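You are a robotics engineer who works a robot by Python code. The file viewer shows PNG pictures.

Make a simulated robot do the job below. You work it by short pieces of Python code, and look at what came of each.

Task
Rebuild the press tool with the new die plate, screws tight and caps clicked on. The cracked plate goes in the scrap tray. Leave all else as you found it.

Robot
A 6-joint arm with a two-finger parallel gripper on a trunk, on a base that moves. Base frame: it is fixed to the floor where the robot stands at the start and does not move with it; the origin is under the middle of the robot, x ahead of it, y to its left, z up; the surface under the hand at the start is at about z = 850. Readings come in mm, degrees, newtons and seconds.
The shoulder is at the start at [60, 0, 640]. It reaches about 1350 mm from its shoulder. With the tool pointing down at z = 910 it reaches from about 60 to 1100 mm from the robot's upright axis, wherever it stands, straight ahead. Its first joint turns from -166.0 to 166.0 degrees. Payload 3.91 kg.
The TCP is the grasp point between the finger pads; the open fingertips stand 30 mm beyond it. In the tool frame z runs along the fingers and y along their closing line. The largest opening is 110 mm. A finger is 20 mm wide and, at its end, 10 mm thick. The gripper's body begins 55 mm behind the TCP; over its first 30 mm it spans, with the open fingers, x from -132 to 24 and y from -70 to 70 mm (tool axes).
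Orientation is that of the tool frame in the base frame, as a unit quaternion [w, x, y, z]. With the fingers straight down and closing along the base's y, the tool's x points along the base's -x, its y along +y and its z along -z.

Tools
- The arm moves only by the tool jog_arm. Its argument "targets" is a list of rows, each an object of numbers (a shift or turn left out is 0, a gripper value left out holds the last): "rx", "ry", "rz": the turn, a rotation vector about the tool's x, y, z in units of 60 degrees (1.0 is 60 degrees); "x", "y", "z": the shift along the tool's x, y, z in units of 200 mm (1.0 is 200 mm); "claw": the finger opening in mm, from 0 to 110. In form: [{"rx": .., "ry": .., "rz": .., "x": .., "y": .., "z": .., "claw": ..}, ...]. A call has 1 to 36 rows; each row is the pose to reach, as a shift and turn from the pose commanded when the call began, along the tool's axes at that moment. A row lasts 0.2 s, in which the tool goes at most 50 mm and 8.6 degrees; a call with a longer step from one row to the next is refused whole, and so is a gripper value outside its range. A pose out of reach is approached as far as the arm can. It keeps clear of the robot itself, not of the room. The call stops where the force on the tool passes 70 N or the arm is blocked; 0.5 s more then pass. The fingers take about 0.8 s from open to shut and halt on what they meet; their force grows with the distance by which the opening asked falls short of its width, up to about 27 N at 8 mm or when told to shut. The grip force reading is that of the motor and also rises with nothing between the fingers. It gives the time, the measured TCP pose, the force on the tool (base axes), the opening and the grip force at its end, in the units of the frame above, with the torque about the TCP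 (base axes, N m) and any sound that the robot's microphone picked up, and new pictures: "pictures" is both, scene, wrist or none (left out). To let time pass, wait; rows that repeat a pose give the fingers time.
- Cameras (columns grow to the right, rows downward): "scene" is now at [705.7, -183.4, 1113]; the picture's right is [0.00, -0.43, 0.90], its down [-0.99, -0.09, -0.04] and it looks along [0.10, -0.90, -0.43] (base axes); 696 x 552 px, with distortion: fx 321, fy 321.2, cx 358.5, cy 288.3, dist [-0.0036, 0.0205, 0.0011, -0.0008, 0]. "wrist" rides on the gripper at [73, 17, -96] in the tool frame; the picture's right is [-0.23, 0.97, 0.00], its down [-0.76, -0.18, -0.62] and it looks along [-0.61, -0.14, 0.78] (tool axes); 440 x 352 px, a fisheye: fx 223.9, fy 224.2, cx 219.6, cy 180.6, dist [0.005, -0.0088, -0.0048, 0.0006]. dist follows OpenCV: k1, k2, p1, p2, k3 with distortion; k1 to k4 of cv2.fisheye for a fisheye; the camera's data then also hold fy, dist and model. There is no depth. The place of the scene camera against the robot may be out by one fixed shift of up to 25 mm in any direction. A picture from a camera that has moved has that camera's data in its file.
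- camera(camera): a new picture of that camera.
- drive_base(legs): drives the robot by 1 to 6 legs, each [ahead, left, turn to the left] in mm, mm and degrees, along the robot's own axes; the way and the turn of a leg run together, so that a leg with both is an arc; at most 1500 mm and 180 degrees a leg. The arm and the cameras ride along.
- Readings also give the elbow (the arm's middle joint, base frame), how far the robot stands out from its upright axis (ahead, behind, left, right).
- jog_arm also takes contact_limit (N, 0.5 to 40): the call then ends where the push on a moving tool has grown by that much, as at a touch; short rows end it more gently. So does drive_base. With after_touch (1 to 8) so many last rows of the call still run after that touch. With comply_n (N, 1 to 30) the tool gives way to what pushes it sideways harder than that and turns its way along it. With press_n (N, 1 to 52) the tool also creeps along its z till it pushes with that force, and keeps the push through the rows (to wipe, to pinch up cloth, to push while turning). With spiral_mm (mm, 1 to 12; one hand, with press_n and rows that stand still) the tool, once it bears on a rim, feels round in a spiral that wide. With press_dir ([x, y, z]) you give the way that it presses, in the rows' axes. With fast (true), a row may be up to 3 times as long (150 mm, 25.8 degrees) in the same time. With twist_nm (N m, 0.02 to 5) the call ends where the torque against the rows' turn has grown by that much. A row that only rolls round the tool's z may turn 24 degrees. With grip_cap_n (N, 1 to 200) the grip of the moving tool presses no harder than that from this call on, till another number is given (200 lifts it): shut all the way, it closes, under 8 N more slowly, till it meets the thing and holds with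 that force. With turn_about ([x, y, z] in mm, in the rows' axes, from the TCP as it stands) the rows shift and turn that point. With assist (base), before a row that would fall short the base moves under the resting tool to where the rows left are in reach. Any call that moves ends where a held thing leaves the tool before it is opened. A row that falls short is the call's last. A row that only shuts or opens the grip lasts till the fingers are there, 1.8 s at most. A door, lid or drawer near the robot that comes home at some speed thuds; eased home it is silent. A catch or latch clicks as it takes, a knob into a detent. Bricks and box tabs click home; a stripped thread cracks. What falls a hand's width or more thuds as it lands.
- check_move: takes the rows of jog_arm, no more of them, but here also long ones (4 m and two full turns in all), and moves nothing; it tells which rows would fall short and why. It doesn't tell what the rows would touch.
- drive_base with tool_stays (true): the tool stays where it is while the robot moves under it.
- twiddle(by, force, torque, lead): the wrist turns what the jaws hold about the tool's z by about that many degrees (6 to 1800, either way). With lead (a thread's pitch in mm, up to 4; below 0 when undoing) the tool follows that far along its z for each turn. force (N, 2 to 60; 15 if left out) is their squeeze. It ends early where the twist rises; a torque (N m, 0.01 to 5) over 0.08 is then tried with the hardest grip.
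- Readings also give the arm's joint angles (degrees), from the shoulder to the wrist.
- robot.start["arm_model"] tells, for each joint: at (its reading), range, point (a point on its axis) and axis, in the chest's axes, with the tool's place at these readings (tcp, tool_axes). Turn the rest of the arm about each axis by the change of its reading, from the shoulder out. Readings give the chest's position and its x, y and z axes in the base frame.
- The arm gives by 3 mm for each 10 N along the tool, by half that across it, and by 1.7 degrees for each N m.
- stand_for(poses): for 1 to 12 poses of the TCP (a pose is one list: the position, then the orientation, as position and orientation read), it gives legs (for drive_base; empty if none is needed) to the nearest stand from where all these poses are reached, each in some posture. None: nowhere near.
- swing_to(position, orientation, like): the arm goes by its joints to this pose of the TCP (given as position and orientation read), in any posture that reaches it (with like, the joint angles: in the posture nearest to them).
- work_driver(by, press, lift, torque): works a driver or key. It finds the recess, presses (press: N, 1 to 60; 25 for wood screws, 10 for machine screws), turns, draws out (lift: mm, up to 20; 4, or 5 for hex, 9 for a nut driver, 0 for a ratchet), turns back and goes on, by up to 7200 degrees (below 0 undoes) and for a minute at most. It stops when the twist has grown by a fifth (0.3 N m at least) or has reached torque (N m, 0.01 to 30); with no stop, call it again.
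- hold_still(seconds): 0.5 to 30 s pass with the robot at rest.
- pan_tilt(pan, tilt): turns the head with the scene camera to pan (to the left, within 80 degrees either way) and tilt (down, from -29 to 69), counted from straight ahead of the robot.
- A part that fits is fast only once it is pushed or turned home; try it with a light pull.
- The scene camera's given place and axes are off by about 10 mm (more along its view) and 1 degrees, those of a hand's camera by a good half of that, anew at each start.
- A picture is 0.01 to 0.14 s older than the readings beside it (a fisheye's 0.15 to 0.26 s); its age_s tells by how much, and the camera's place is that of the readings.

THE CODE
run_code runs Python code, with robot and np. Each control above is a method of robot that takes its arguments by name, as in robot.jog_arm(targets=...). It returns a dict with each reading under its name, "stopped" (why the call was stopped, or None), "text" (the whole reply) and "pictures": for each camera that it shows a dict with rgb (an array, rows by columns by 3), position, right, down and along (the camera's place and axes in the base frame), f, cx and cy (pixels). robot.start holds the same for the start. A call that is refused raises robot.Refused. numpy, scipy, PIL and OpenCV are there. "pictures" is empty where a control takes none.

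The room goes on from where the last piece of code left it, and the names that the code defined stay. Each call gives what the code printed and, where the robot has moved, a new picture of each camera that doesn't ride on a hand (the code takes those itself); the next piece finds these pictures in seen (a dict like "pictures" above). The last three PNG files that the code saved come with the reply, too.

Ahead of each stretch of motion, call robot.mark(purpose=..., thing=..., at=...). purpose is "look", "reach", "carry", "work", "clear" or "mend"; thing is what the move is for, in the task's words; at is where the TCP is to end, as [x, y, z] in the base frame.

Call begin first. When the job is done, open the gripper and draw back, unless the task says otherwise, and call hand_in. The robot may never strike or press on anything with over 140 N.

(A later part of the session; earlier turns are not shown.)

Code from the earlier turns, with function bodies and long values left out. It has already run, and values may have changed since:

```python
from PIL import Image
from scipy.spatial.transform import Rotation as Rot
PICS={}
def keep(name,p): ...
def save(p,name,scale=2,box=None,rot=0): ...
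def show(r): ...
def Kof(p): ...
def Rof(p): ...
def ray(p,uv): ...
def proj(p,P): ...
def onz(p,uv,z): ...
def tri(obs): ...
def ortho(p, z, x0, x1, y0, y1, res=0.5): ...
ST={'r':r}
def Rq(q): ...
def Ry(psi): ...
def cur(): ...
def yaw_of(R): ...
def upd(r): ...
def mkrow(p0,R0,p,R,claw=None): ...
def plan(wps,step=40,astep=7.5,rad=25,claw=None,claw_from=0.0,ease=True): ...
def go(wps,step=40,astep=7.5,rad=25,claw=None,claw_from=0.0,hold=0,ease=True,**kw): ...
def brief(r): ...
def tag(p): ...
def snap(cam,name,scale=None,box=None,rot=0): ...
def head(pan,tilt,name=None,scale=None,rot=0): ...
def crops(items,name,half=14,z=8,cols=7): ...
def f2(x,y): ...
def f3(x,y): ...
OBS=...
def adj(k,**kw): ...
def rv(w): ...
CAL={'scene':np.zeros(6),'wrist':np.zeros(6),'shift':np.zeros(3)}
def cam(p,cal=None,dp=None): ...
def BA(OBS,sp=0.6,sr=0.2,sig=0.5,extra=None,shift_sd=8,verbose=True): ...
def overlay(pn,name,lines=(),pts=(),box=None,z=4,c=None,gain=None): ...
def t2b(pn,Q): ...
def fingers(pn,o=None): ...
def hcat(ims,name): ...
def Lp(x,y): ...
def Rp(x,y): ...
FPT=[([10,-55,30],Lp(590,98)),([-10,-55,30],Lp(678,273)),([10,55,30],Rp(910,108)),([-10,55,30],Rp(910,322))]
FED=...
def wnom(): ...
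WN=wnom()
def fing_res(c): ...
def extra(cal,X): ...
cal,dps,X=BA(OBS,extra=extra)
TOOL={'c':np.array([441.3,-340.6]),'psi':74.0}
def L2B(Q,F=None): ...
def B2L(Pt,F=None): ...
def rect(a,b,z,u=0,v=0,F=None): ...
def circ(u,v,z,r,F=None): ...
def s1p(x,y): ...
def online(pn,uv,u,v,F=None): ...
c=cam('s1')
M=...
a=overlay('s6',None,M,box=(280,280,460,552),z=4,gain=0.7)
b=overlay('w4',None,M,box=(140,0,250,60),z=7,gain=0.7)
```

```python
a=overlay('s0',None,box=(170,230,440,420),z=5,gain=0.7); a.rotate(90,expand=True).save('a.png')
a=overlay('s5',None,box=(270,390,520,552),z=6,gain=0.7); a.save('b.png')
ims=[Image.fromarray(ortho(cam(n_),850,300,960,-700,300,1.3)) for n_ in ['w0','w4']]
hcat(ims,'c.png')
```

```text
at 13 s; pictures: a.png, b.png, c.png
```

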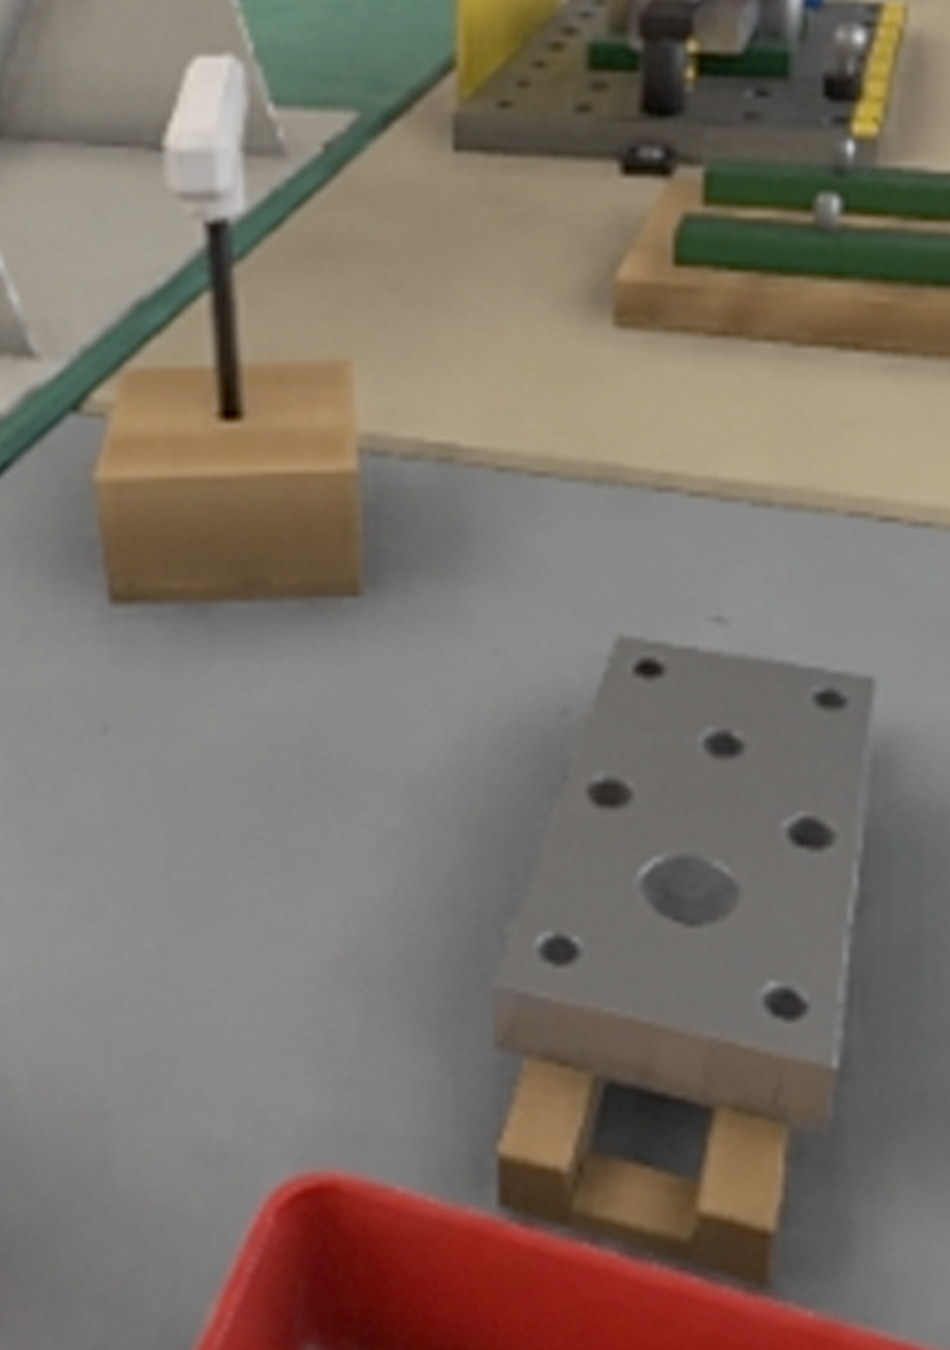

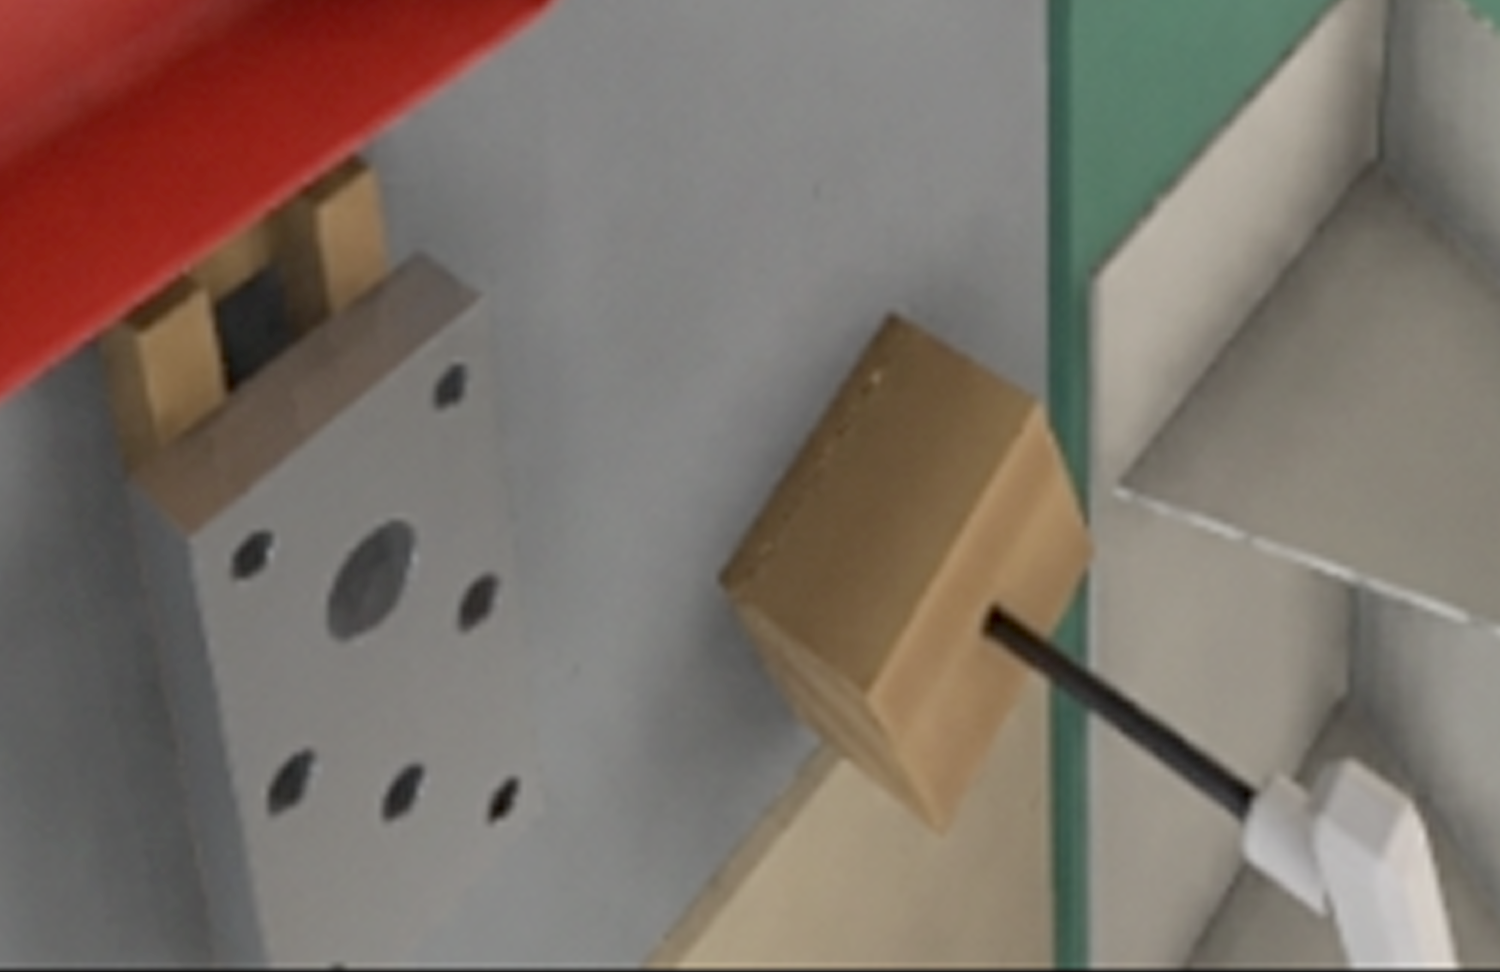

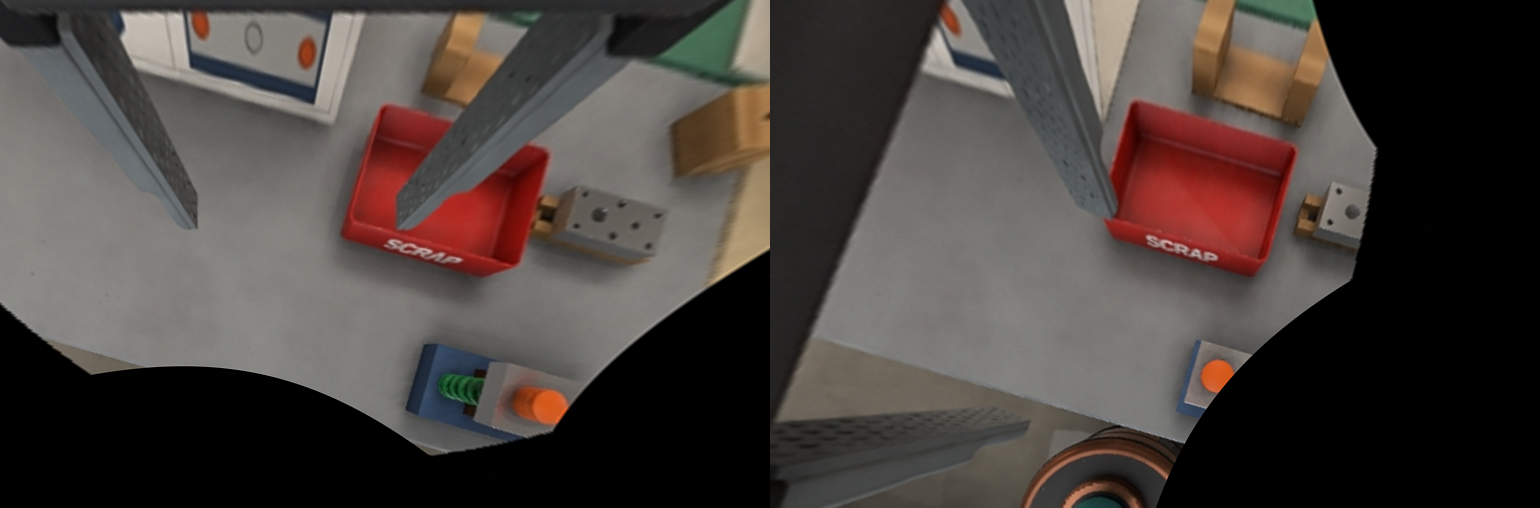

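```python
Rct=Ry(0).T@Rof(PICS['w0'])
print(Rct.round(4))
R0=Rq([-0.001,-0.001,1.0,-0.001]); p0=np.array([582.7,-68.9,1038.1])
pc=p0+Ry(0)@R0.T@(np.array([490,-170,1060])-p0); Rc=Ry(0)@R0.T@Ry(68)
def desc(R): return 'yaw %.2f lean %s'%(yaw_of(R),np.degrees(R[:2,2]).round(2))
print(pc,desc(Rc)); print('from wrist cam',desc(Rof(PICS['w4'])@Rct.T)); print('reading',cur()[0],desc(cur()[1]))
def headR(pan,tilt):
    # camera axes (right,down,along) in the tool frame
    a,t=np.radians([pan,tilt]); al=np.array([np.sin(t),np.cos(t)*np.sin(a),np.cos(t)*np.cos(a)]); ri=np.array([0,-np.cos(a),np.sin(a)])
    return np.c_[ri,np.cross(al,ri),al]
for n_ in ['s0','s1','s2','s3','s4','s5','s6']:
    p=PICS[n_]; print(n_,desc(Rof(p)@headR(*p['head']).T))
print(PICS['w0']['position'],PICS['w1']['position'],Rof(PICS['w1'])-Rof(PICS['w0']))
print(Ry(0).T@(PICS['w0']['position']-p0), Rc.T@(PICS['w4']['position']-pc))
c=cam('s6');print('scene cam in tool',PICS['s6']['Rt'].T@(c['position']-PICS['s6']['tcp']))
```

```text
[[-0.23 -0.76 -0.61]
 [ 0.97 -0.18 -0.14]
 [-0.   -0.62  0.78]]
[ 489.75 -169.86 1059.61] yaw 67.89 lean [0.11 0.11]
from wrist cam yaw 67.97 lean [0.08 0.34]
reading [ 489.6 -169.5 1060.4] yaw 67.98 lean [-0.19  0.29]
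s0 yaw -0.02 lean [-0.07  0.01]
s1 yaw 0.02 lean [-0.09 -0.03]
s2 yaw -0.01 lean [-0.08 -0.  ]
s3 yaw 0.01 lean [-0.13 -0.01]
s4 yaw 68.02 lean [-0.12  0.28]
s5 yaw 68.00 lean [-0.07  0.22]
s6 yaw 68.03 lean [-0.09  0.24]
[ 511.   -51.3 1133.9] [ 511.1  -51.5 1133.8] [[ 0.  0. -0.]
 [-0. -0.  0.]
 [-0. -0. -0.]]
[ 71.7  17.6 -95.8] [ 72.78  15.07 -96.09]
scene cam in tool [-29.91  -6.78  33.06]
at 13 s; pictures: none, as the robot has not moved
```

```python
def meas(): return np.array(ST['r']['position'],float),Rq(ST['r']['orientation'])
def leanR(lx,ly): return rv([ly,-lx,0])
ST['cmd']=(np.array([489.7,-169.6,1060.2]),leanR(-0.05,0.25)@Ry(68.0))
print(desc(ST['cmd'][1]))
def cur(): return ST['cmd']
LOG=[]
def rowpose(row,p0,R0):
    return p0+R0@(200*np.array([row.get(k,0) for k in 'xyz'])),R0@rv(60*np.array([row.get(k,0) for k in('rx','ry','rz')]))
def jog(rows,sync=False,**kw):
    p0,R0=cur(); r=upd(robot.jog_arm(targets=rows,**kw))
    pe,Re=rowpose(rows[-1],p0,R0); pm,Rm=meas()
    if r['stopped'] or sync or any(k in kw for k in('press_n','comply_n')):
        ang=np.degrees(Rot.from_matrix(Re.T@Rm).magnitude())
        ST['cmd']=(pm,Re if ang<0.6 else Rm)
    else: ST['cmd']=(pe,Re)
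    LOG.append((ST['cmd'],pm,Rm)); brief(r); print('   meas-cmd',(pm-pe).round(2)); return r
def go(wps,step=40,astep=7.5,rad=25,claw=None,claw_from=0.0,hold=0,ease=True,**kw):
    rows=plan(wps,step,astep,rad,claw,claw_from,ease); rows+= [dict(rows[-1]) for _ in range(hold)]
    return jog(rows,**kw)
def grip(c,n=1,**kw): return jog([dict(claw=c) for _ in range(n)],**kw)
def tag(p):
    r=ST['r']; p['tcp'],p['Rt']=meas(); p['cmd']=cur(); p['head']=list(r['head pan, tilt']); p['open']=r['opening']; return p
def mark(purpose,thing,at): robot.mark(purpose=purpose,thing=thing,at=[float(x) for x in at])
PSI=74.0
capA=L2B([80.7,0,983])
mark('reach','near cap',capA)
go([(capA+[0,0,50],PSI),(capA+[0,0,25],PSI)],claw=50)
snap('wrist','w7'); 
def model_top(F=None): return [rect(105,45,872,F=F),rect(100,28,948,F=F),circ(80.7,0,952,13,F),circ(80.7,0,966,13,F),circ(0,0,948,12,F),circ(0,0,982,12,F)]
overlay('w7','a.png',model_top()+fingers('w7'),box=(80,0,380,260),z=4,gain=0.8)
snap('scene','s7',2)
```

```text
yaw 68.00 lean [-0.05  0.25]
t 14.5 pos [461.7, -264.1, 1008.4] yaw 73.9 lean [-0.18 -0.14] F [0.4, 0.3, -0.1] T [0.0, 0.02, 0.0] open 50.6 grip 0.0 stop None {"joints allow a turn about the tool's z of": [280.0, -60.0]}
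   meas-cmd [-1.84 -1.07  0.4 ]
at 15 s; pictures: scene, a.png, s7.png
```

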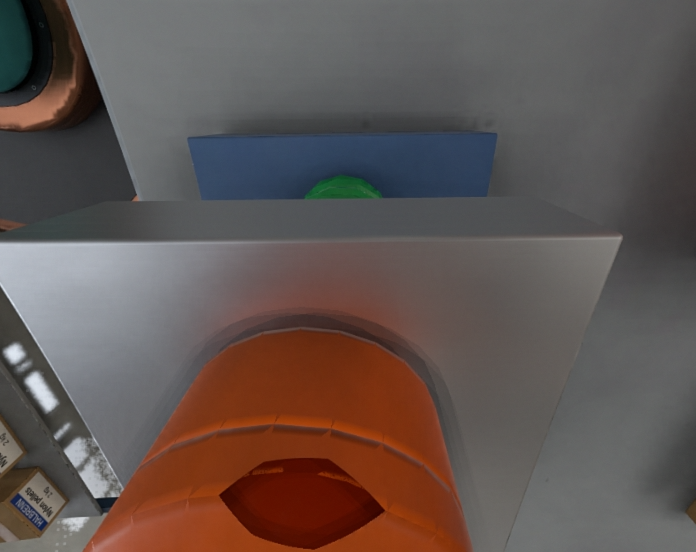

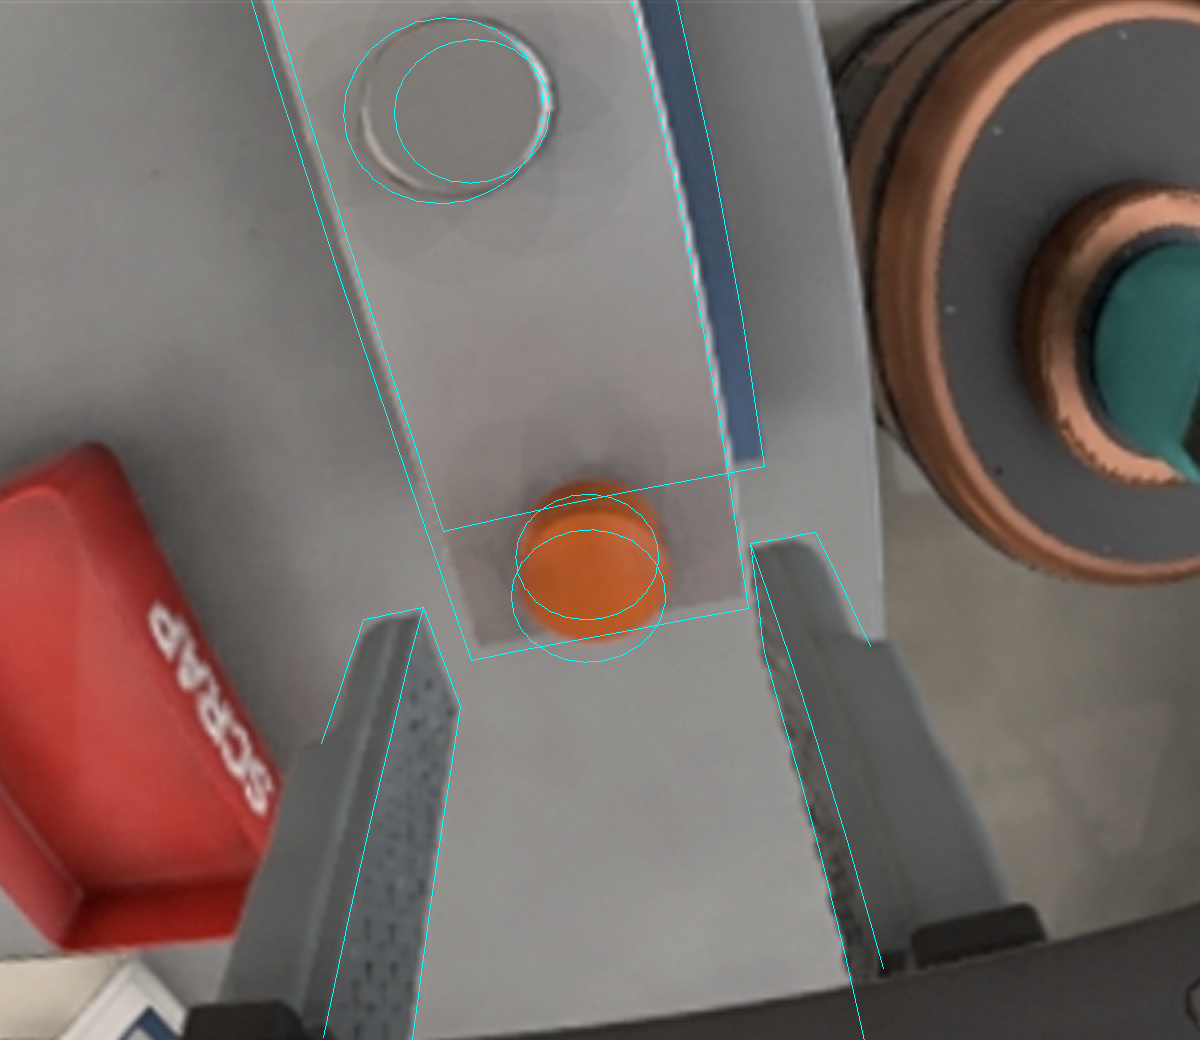

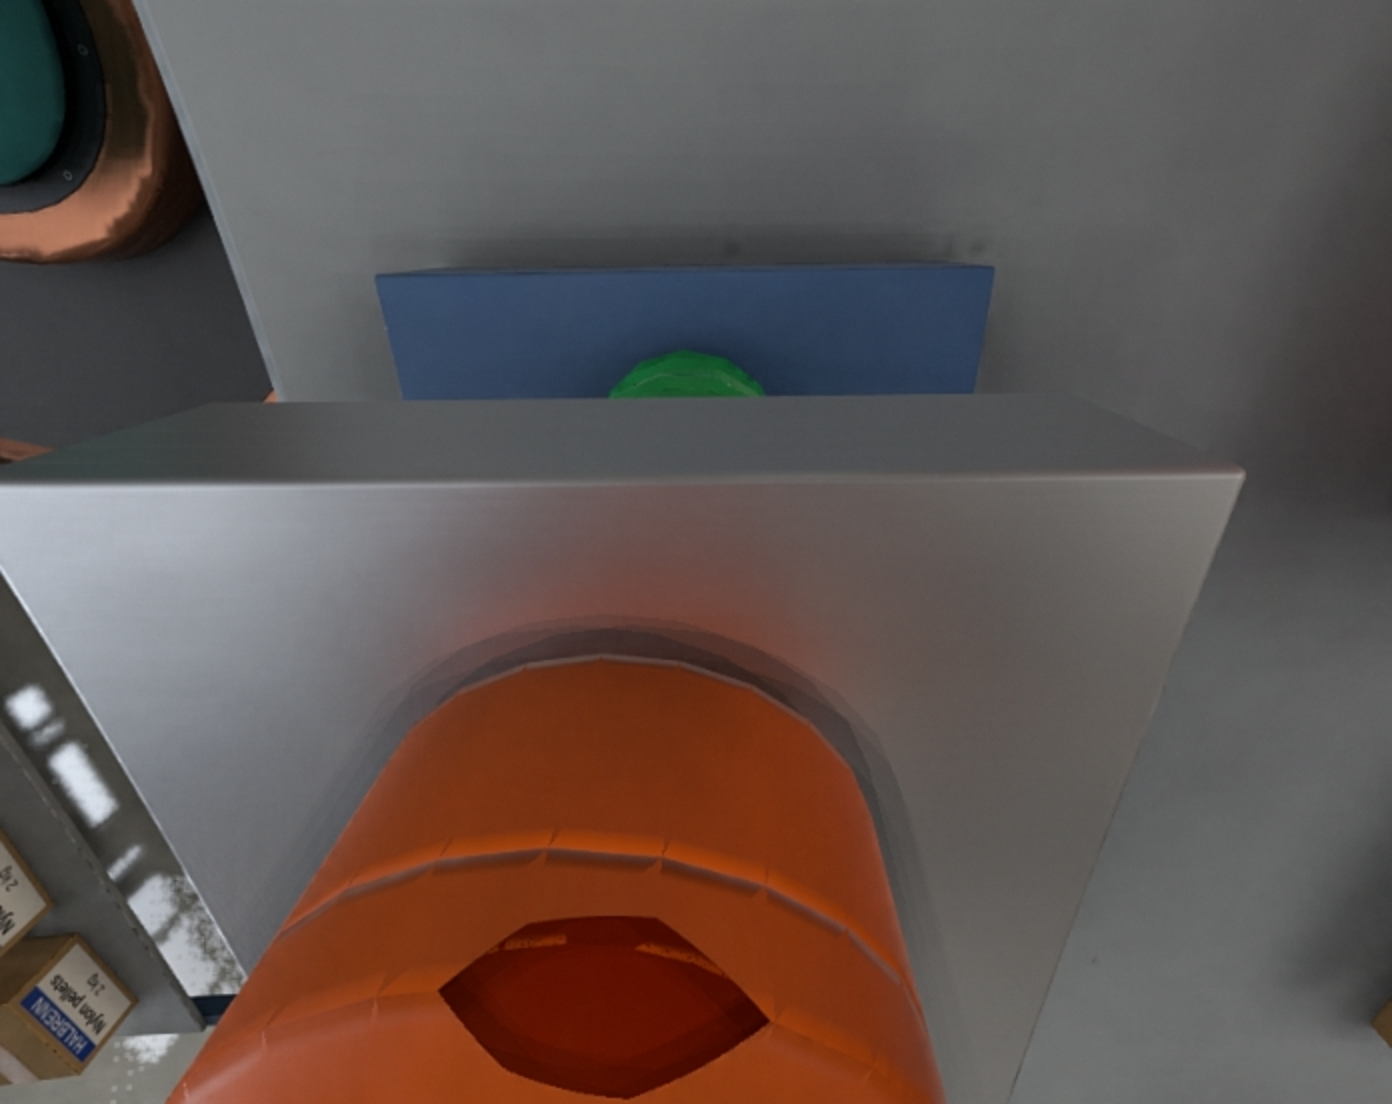

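```python
for n_ in ['w0','w4','w7']:
    p=PICS[n_]; print(n_,p['Rt'].T@(p['position']-p['tcp']),desc(Rof(p)@Rct.T),'|',desc(p['Rt']), 'tcp from cam',p['position']-Rof(p)@Rct.T@np.array([73,17,-96])-p['tcp'])
p=PICS['s7']; piv=p['position']-129.72*p['along']+25.55*p['down']; print(p['Rt'].T@(piv-p['tcp']),desc(Rof(p)@headR(*p['head']).T))
def w7(x,y): return (80+x/4,y/4)
OBS['baseTR']['s7']=f2(993,266);OBS['baseTL']['s7']=f2(376,277);OBS['topTR']['s7']=f2(1244,474);OBS['topBR']['s7']=f2(1074,393)
OBS['topTR']['w7']=w7(479,647);OBS['topTL']['w7']=w7(746,594);OBS['baseTL']['w7']=w7(762,457)
OBS['spot1']={'s7':f2(733,247),'s6':f2(749,596)}; OBS.pop('spot1')
it=[(pn,uv,k) for k,o in OBS.items() for pn,uv in o.items() if pn in('s7','w7')]
crops(it,'a.png')
```

```text
w0 [ 71.76  17.35 -95.59] yaw -0.00 lean [ 0. -0.] | yaw 0.11 lean [-0.11 -0.11] tcp from cam [ 1.4  0.4 -0.3]
w4 [ 72.96  15.5  -95.27] yaw 67.97 lean [0.08 0.34] | yaw 67.98 lean [-0.19  0.29] tcp from cam [ 1.87 -0.44 -0.48]
w7 [ 72.11  16.77 -94.93] yaw 74.00 lean [ 0.14 -0.18] | yaw 73.90 lean [-0.18 -0.14] tcp from cam [ 0.9   0.78 -0.91]
[ -84.75    0.27 -129.46] yaw 73.95 lean [-0.12 -0.18]
at 15 s; pictures: a.png
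```

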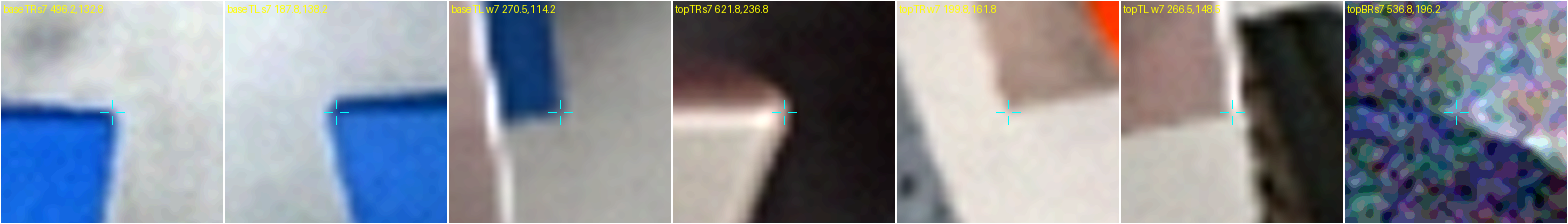

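```python
OBS['topBR'].pop('s7'); adj('baseTR',s7=(2,-2));adj('baseTL',s7=(-8,-3),w7=(2,2));adj('topTR',s7=(5,0),w7=(-3,-2));adj('topTL',w7=(5,2))
for p in PICS.values(): p.pop('dp',None)
cal,dps,X=BA(OBS,extra=extra); CAL.update(cal)
for pn,d in dps.items(): PICS[pn]['dp']=d
print(fing_res(cam(WN)),cam(WN)['position'])
for k in ['baseTR','baseTL','baseBR','topTR','topTL','topBR']: print(k,X[k],B2L(X[k]))
def wt(pn):
    c=cam(WN); c['rgb']=PICS[pn]['rgb']; return c
def fingT(o):
    o=o/2;L=[]
    for sg in(1,-1):
        L.append([[10,sg*o,-45],[10,sg*o,30],[-10,sg*o,30],[-10,sg*o,-45]]); L.append([[10,sg*o,30],[10,sg*(o+10),30],[10,sg*(o+10),0]])
    return L
a=overlay('w7',None,model_top(),box=(160,100,300,220),z=6,gain=0.8)
b=overlay('w7',None,fingT(50.6),box=(160,100,300,220),z=6,gain=0.8,c=wt('w7')); hcat([a,b],'a.png')
overlay('s7','b.png',model_top()+[circ(80.7,0,962,13)],z=2)
```

```text
{'scene': array([ 3.5 ,  7.03, 24.57,  0.37, -0.48,  0.51]), 'wrist': array([-4.4 , -6.39,  5.04, -0.39, -0.49, -0.16]), 'shift': array([  2.68,   0.17, -19.4 ])} 
sd [0.8  0.58 1.08 0.13 0.17 0.12 0.47 0.54 0.43 0.21 0.18 0.13 1.09 0.85 1.16] cost 28.91690591097811 112
s0 [-0.    0.15  0.1  -0.04  0.02 -0.05] n 12 med 0.09 []
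s1 [-0.06  0.07  0.2   0.01 -0.01 -0.  ] n 10 med 0.15 []
s2 [ 0.21  0.14  0.2   0.08 -0.12  0.04] n 6 med 0.06 []
s3 [-0.1  -0.04 -0.06 -0.04  0.07 -0.05] n 4 med 0.12 []
s4 [-0.09  0.03 -0.05  0.01  0.05  0.03] n 3 med 0.10 []
s5 [-0.07 -0.29 -0.04 -0.03  0.02 -0.06] n 13 med 0.16 []
s6 [ 0.13 -0.07 -0.23 -0.   -0.    0.03] n 8 med 0.12 []
s7 [-0.02  0.01 -0.23  0.   -0.04 -0.01] n 3 med 0.02 []
w0 [-0.1   0.12 -0.24  0.06  0.08 -0.02] n 20 med 0.35 []
w4 [-0.25 -0.25 -0.15 -0.06  0.15 -0.04] n 5 med 0.13 []
w7 [ 0.33  0.13  0.49  0.12 -0.08 -0.03] n 3 med 0.39 []
[-0.1  -0.23  0.52  0.58 -0.42 -0.21 -0.35  0.1  -0.47 -0.74  1.16  0.42  1.01  1.15 -0.93 -1.16] [ 75.62  12.96 -87.77]
baseTR [ 512.79 -252.27  870.21] [104.61 -44.37 870.21]
baseTL [ 426.39 -227.87  870.09] [104.25  45.4  870.09]
baseBR [ 512.91 -251.8   846.79] [105.1  -44.36 846.79]
topTR [ 495.02 -252.77  946.4 ] [ 99.23 -27.43 946.4 ]
topTL [ 441.33 -237.55  946.37] [ 99.06  28.38 946.37]
topBR [ 495.24 -252.02  931.55] [100.02 -27.43 931.55]
at 15 s; pictures: a.png, b.png
```

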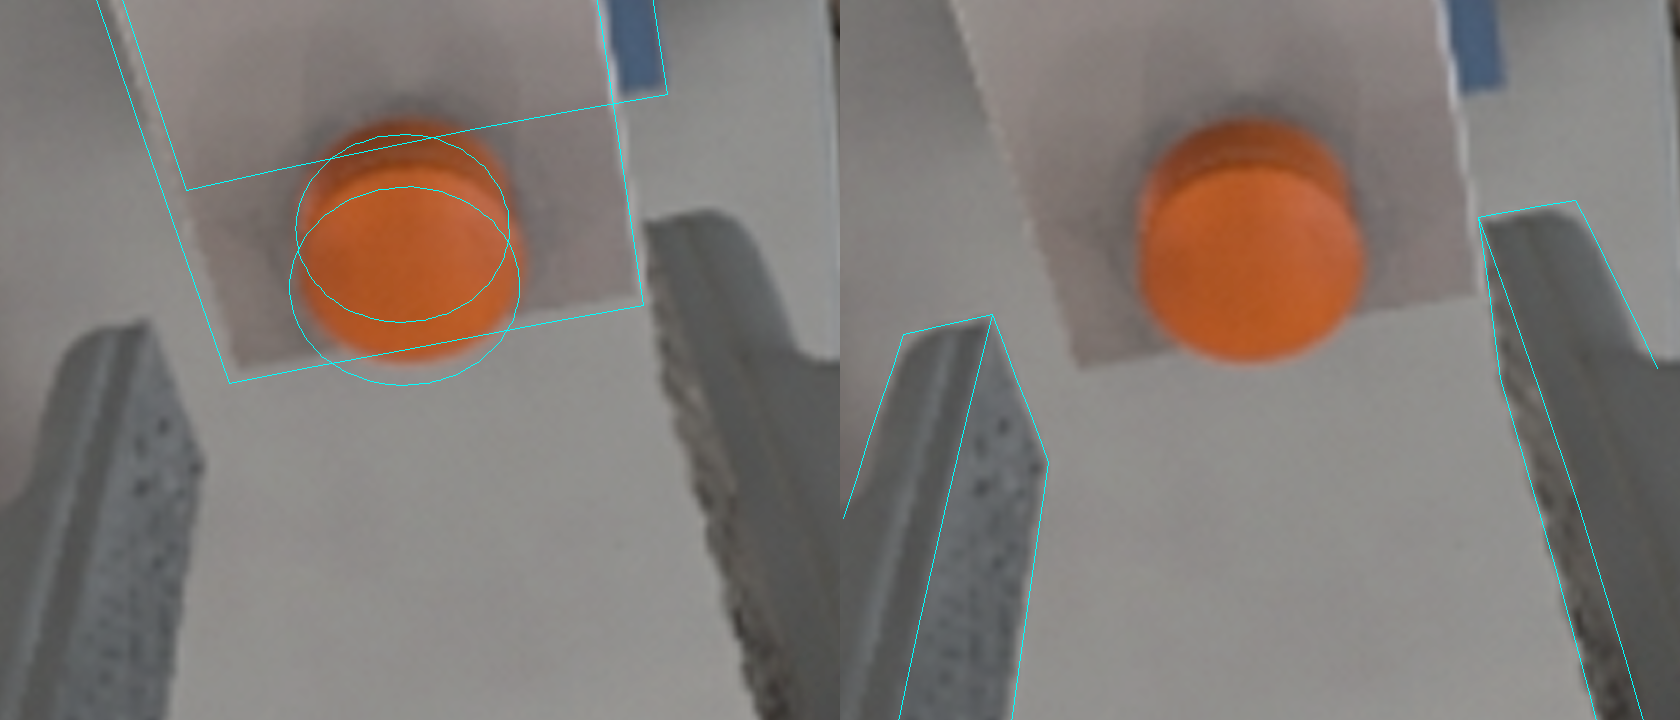

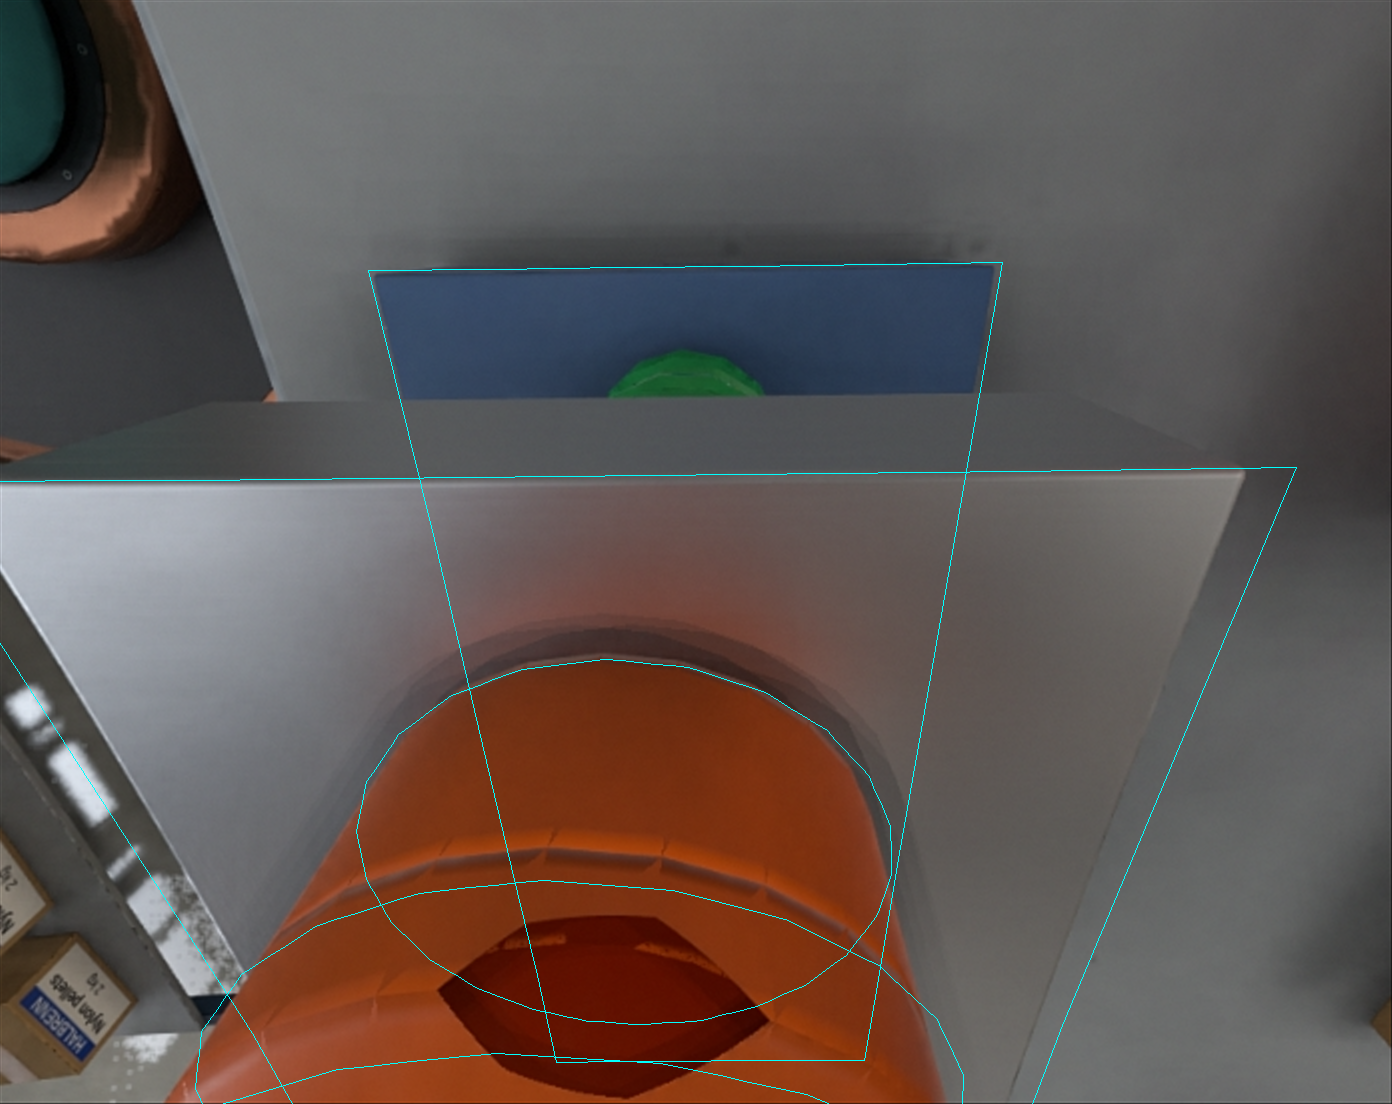

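```python
print(ST['r']['text'])
def toolpose(pn):
    """the tool's pose in the picture world, from a wrist picture"""
    c=cam(pn); w=cam(WN); R=Rof(c)@Rof(w).T; return c['position']-R@w['position'],R
TOOL['c']=np.array([440.65,-341.0])
pt,Rt=toolpose('w7'); print(pt,desc(Rt),pt-meas()[0])
q=onz(cam('w7'),(160+412/6,100+265/6),963)[0]; print(q,B2L(q))
OFF=pt-meas()[0]
capA=np.r_[L2B([80,0,0])[:2],981.5]; print(capA)
tgt=cur()[0]+(capA-pt)
mark('reach','near cap',capA)
go([(tgt,PSI)],step=20)
snap('wrist','w8'); pt,Rt=toolpose('w8'); print(pt,desc(Rt),pt-meas()[0])
overlay('w8','a.png',[circ(80,0,950,13),circ(80,0,963,13),rect(99,28,946.4)],box=(160,120,300,240),z=6,gain=0.8)
```

```text
time_s: 14.5
position: [461.7, -264.1, 1008.4]
orientation: [-0.002, -0.601, 0.799, 0.0]
ft_force: [0.4, 0.3, -0.1]
wrist_torque: [0.0, 0.02, 0.0]
opening: 50.6
grasp_force: 0.0
joint angles: [33.3, -11.3, 0.0, 107.8, -0.2, 83.4, -107.2]
elbow: [-0.8, 40.0, 1231.0]
joints allow a turn about the tool's z of: [280.0, -60.0]
robot x, y, heading: [1.0, 1.9, 0.1]
stands out: [525.0, 305.0, 305.0, 356.0]
chest position: [61.1, -1.9, 640.1]
chest axes: [[1.0, 0.0, -0.0019], [0.0, 1.0, 0.0006], [0.0019, -0.0006, 1.0]]
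head pan, tilt: [-0.1, 28.0]
[ 462.7  -263.27 1008.34] yaw 74.06 lean [ 0.2  -0.16] [ 1.    0.83 -0.06]
[ 462.02 -264.04  963.  ] [ 79.87   0.67 963.  ]
[ 462.7 -264.1  981.5]
t 15.6 pos [461.1, -264.3, 981.5] yaw 73.9 lean [-0.11 -0.23] F [-0.4, -0.2, 0.8] T [0.0, 0.0, 0.04] open 50.6 grip 0.1 stop None {"joints allow a turn about the tool's z of": [280.0, -60.0]}
   meas-cmd [-2.44 -0.45  0.34]
[ 463.02 -263.49  981.63] yaw 74.10 lean [ 0.01 -0.24] [1.92 0.81 0.13]
at 16 s; pictures: scene, a.png
```

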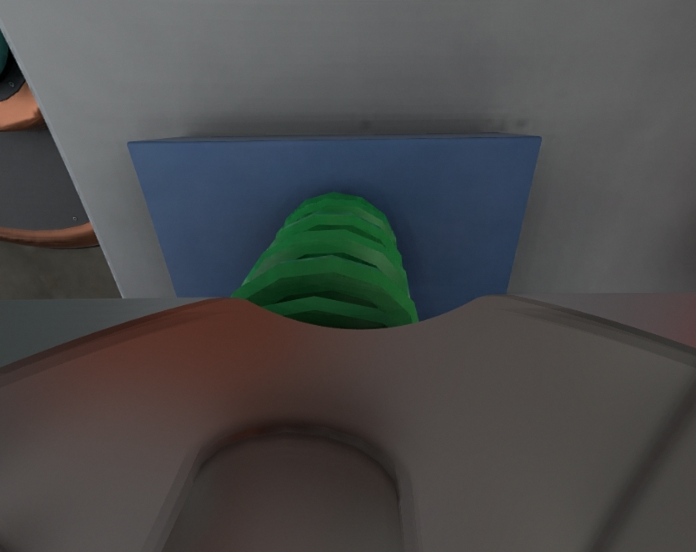

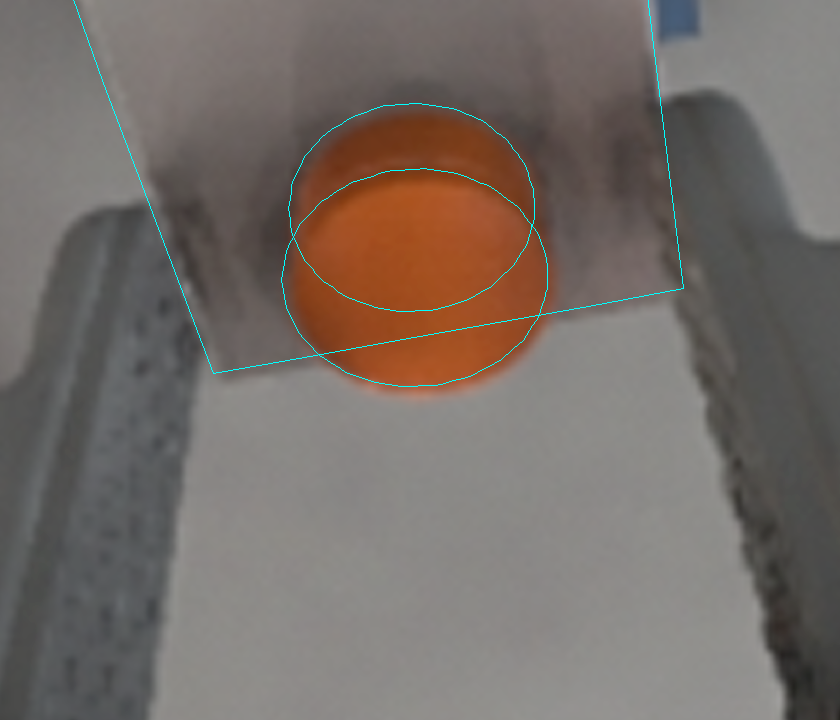

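```python
POSE={}
POSE['capA']=cur()[0].copy()
mark('work','near cap',cur()[0]+[0,0,30])
grip(0)
snap('wrist','w9')
go([(cur()[0]+[0,0,30],None)],step=5)
snap('wrist','w10')
hcat([overlay(n_,None,box=(160,120,300,240),z=6,gain=0.8) for n_ in ['w9','w10']],'a.png')
```

```text
t 16.2 pos [460.6, -264.3, 981.3] yaw 73.9 lean [ 0.05 -0.25] F [-2.3, 1.7, 0.4] T [0.06, 0.21, -0.03] open 25.2 grip 27.1 stop None {'mean force': [-1.38, 0.46, 0.15], "joints allow a turn about the tool's z of": [280.0, -60.0]}
   meas-cmd [-2.94 -0.45  0.14]
t 18.4 pos [462.1, -262.7, 1012.5] yaw 73.9 lean [ 0.21 -0.27] F [-0.2, -0.1, -0.2] T [0.01, 0.01, -0.01] open 25.2 grip 26.7 stop None {"joints allow a turn about the tool's z of": [280.0, -60.0], 'heard': 'pop'}
   meas-cmd [-1.44  1.15  1.34]
at 18 s; pictures: scene, a.png
```

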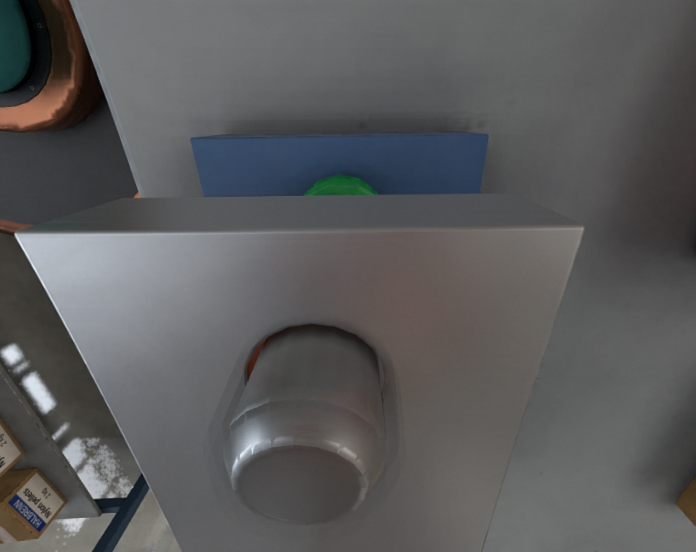

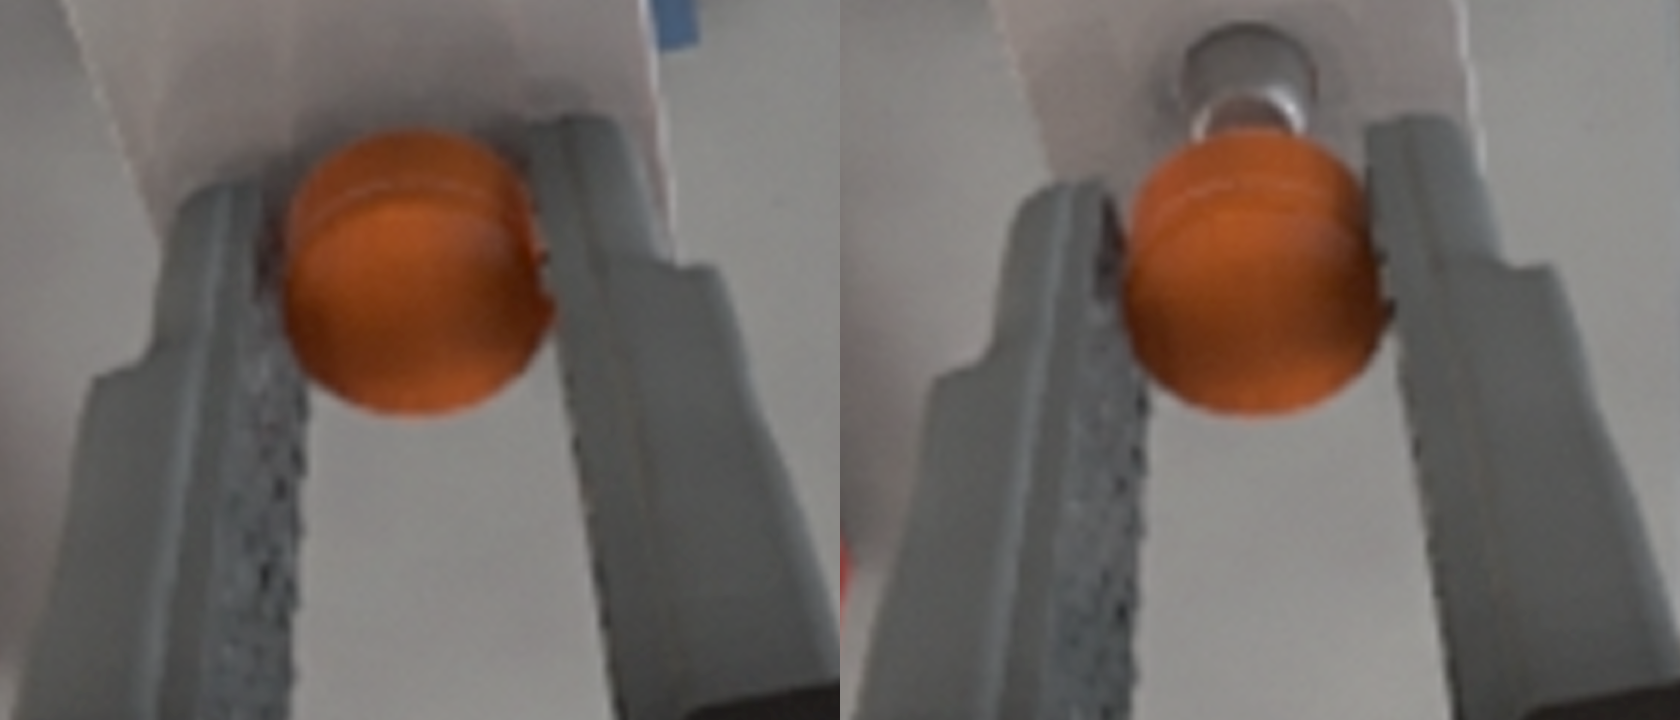

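```python
for k in OBS: OBS[k].pop('w7',None)
for p in PICS.values(): p.pop('dp',None)
cal,dps,X=BA(OBS,extra=extra,verbose=False); CAL.update(cal)
for pn,d in dps.items(): PICS[pn]['dp']=d
print(cal,cam(WN)['position'])
for k in ['baseTR','baseTL','baseBR','topTR','topTL','topBR']: print(k,X[k],B2L(X[k]))
snap('scene','s10')
PL={'capA':L2B([200,15,0]),'capB':L2B([250,15,0])}
def at(xy,z): return np.r_[np.array(xy)[:2],z]
mark('carry','near cap',at(PL['capA'],881))
go([(L2B([200,15,1010]),None),(at(PL['capA'],889),None)],rad=50)
r=go([(at(PL['capA'],874),None)],step=2.5,ease=False,contact_limit=3)
snap('wrist','w11',3)
```

```text
{'scene': array([ 3.87,  7.21, 23.94,  0.34, -0.49,  0.49]), 'wrist': array([-4.31, -6.38,  5.06, -0.39, -0.54, -0.22]), 'shift': array([  2.97,   0.46, -18.67])} [ 75.58  13.05 -87.76]
baseTR [ 513.36 -251.84  871.97] [105.75 -45.32 871.97]
baseTL [ 426.99 -227.56  871.7 ] [105.28  44.4  871.7 ]
baseBR [ 513.48 -251.37  848.63] [106.24 -45.3  848.63]
topTR [ 495.69 -252.29  948.06] [100.44 -28.45 948.06]
topTL [ 442.06 -237.11  948.  ] [100.25  27.28 948.  ]
topBR [ 495.87 -251.54  933.22] [101.22 -28.42 933.22]
t 20.3 pos [481.1, -145.4, 890.6] yaw 73.9 lean [ 0.23 -0.11] F [0.6, -0.2, -0.1] T [0.01, 0.0, 0.02] open 25.2 grip 26.7 stop None {"joints allow a turn about the tool's z of": [260.0, -80.0]}
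   meas-cmd [-0.26 -0.79  1.6 ]
t 22.2 pos [480.0, -145.2, 879.7] yaw 73.9 lean [ 0.23 -0.11] F [-0.4, 0.3, 0.2] T [0.02, 0.03, 0.03] open 25.2 grip 26.9 stop stopped in row 7: the force on the tool changed by as much as was asked; the commanded pose now lies on the row's line, as far along as the tool got {"joints allow a turn about the tool's z of": [260.0, -80.0], 'stopped in row 7': "the force on the tool changed by as much as was asked; the commanded pose now lies on the row's line, as far along as the tool got"}
   meas-cmd [-1.36 -0.59  5.7 ]
at 22 s; pictures: scene, w11.png
```

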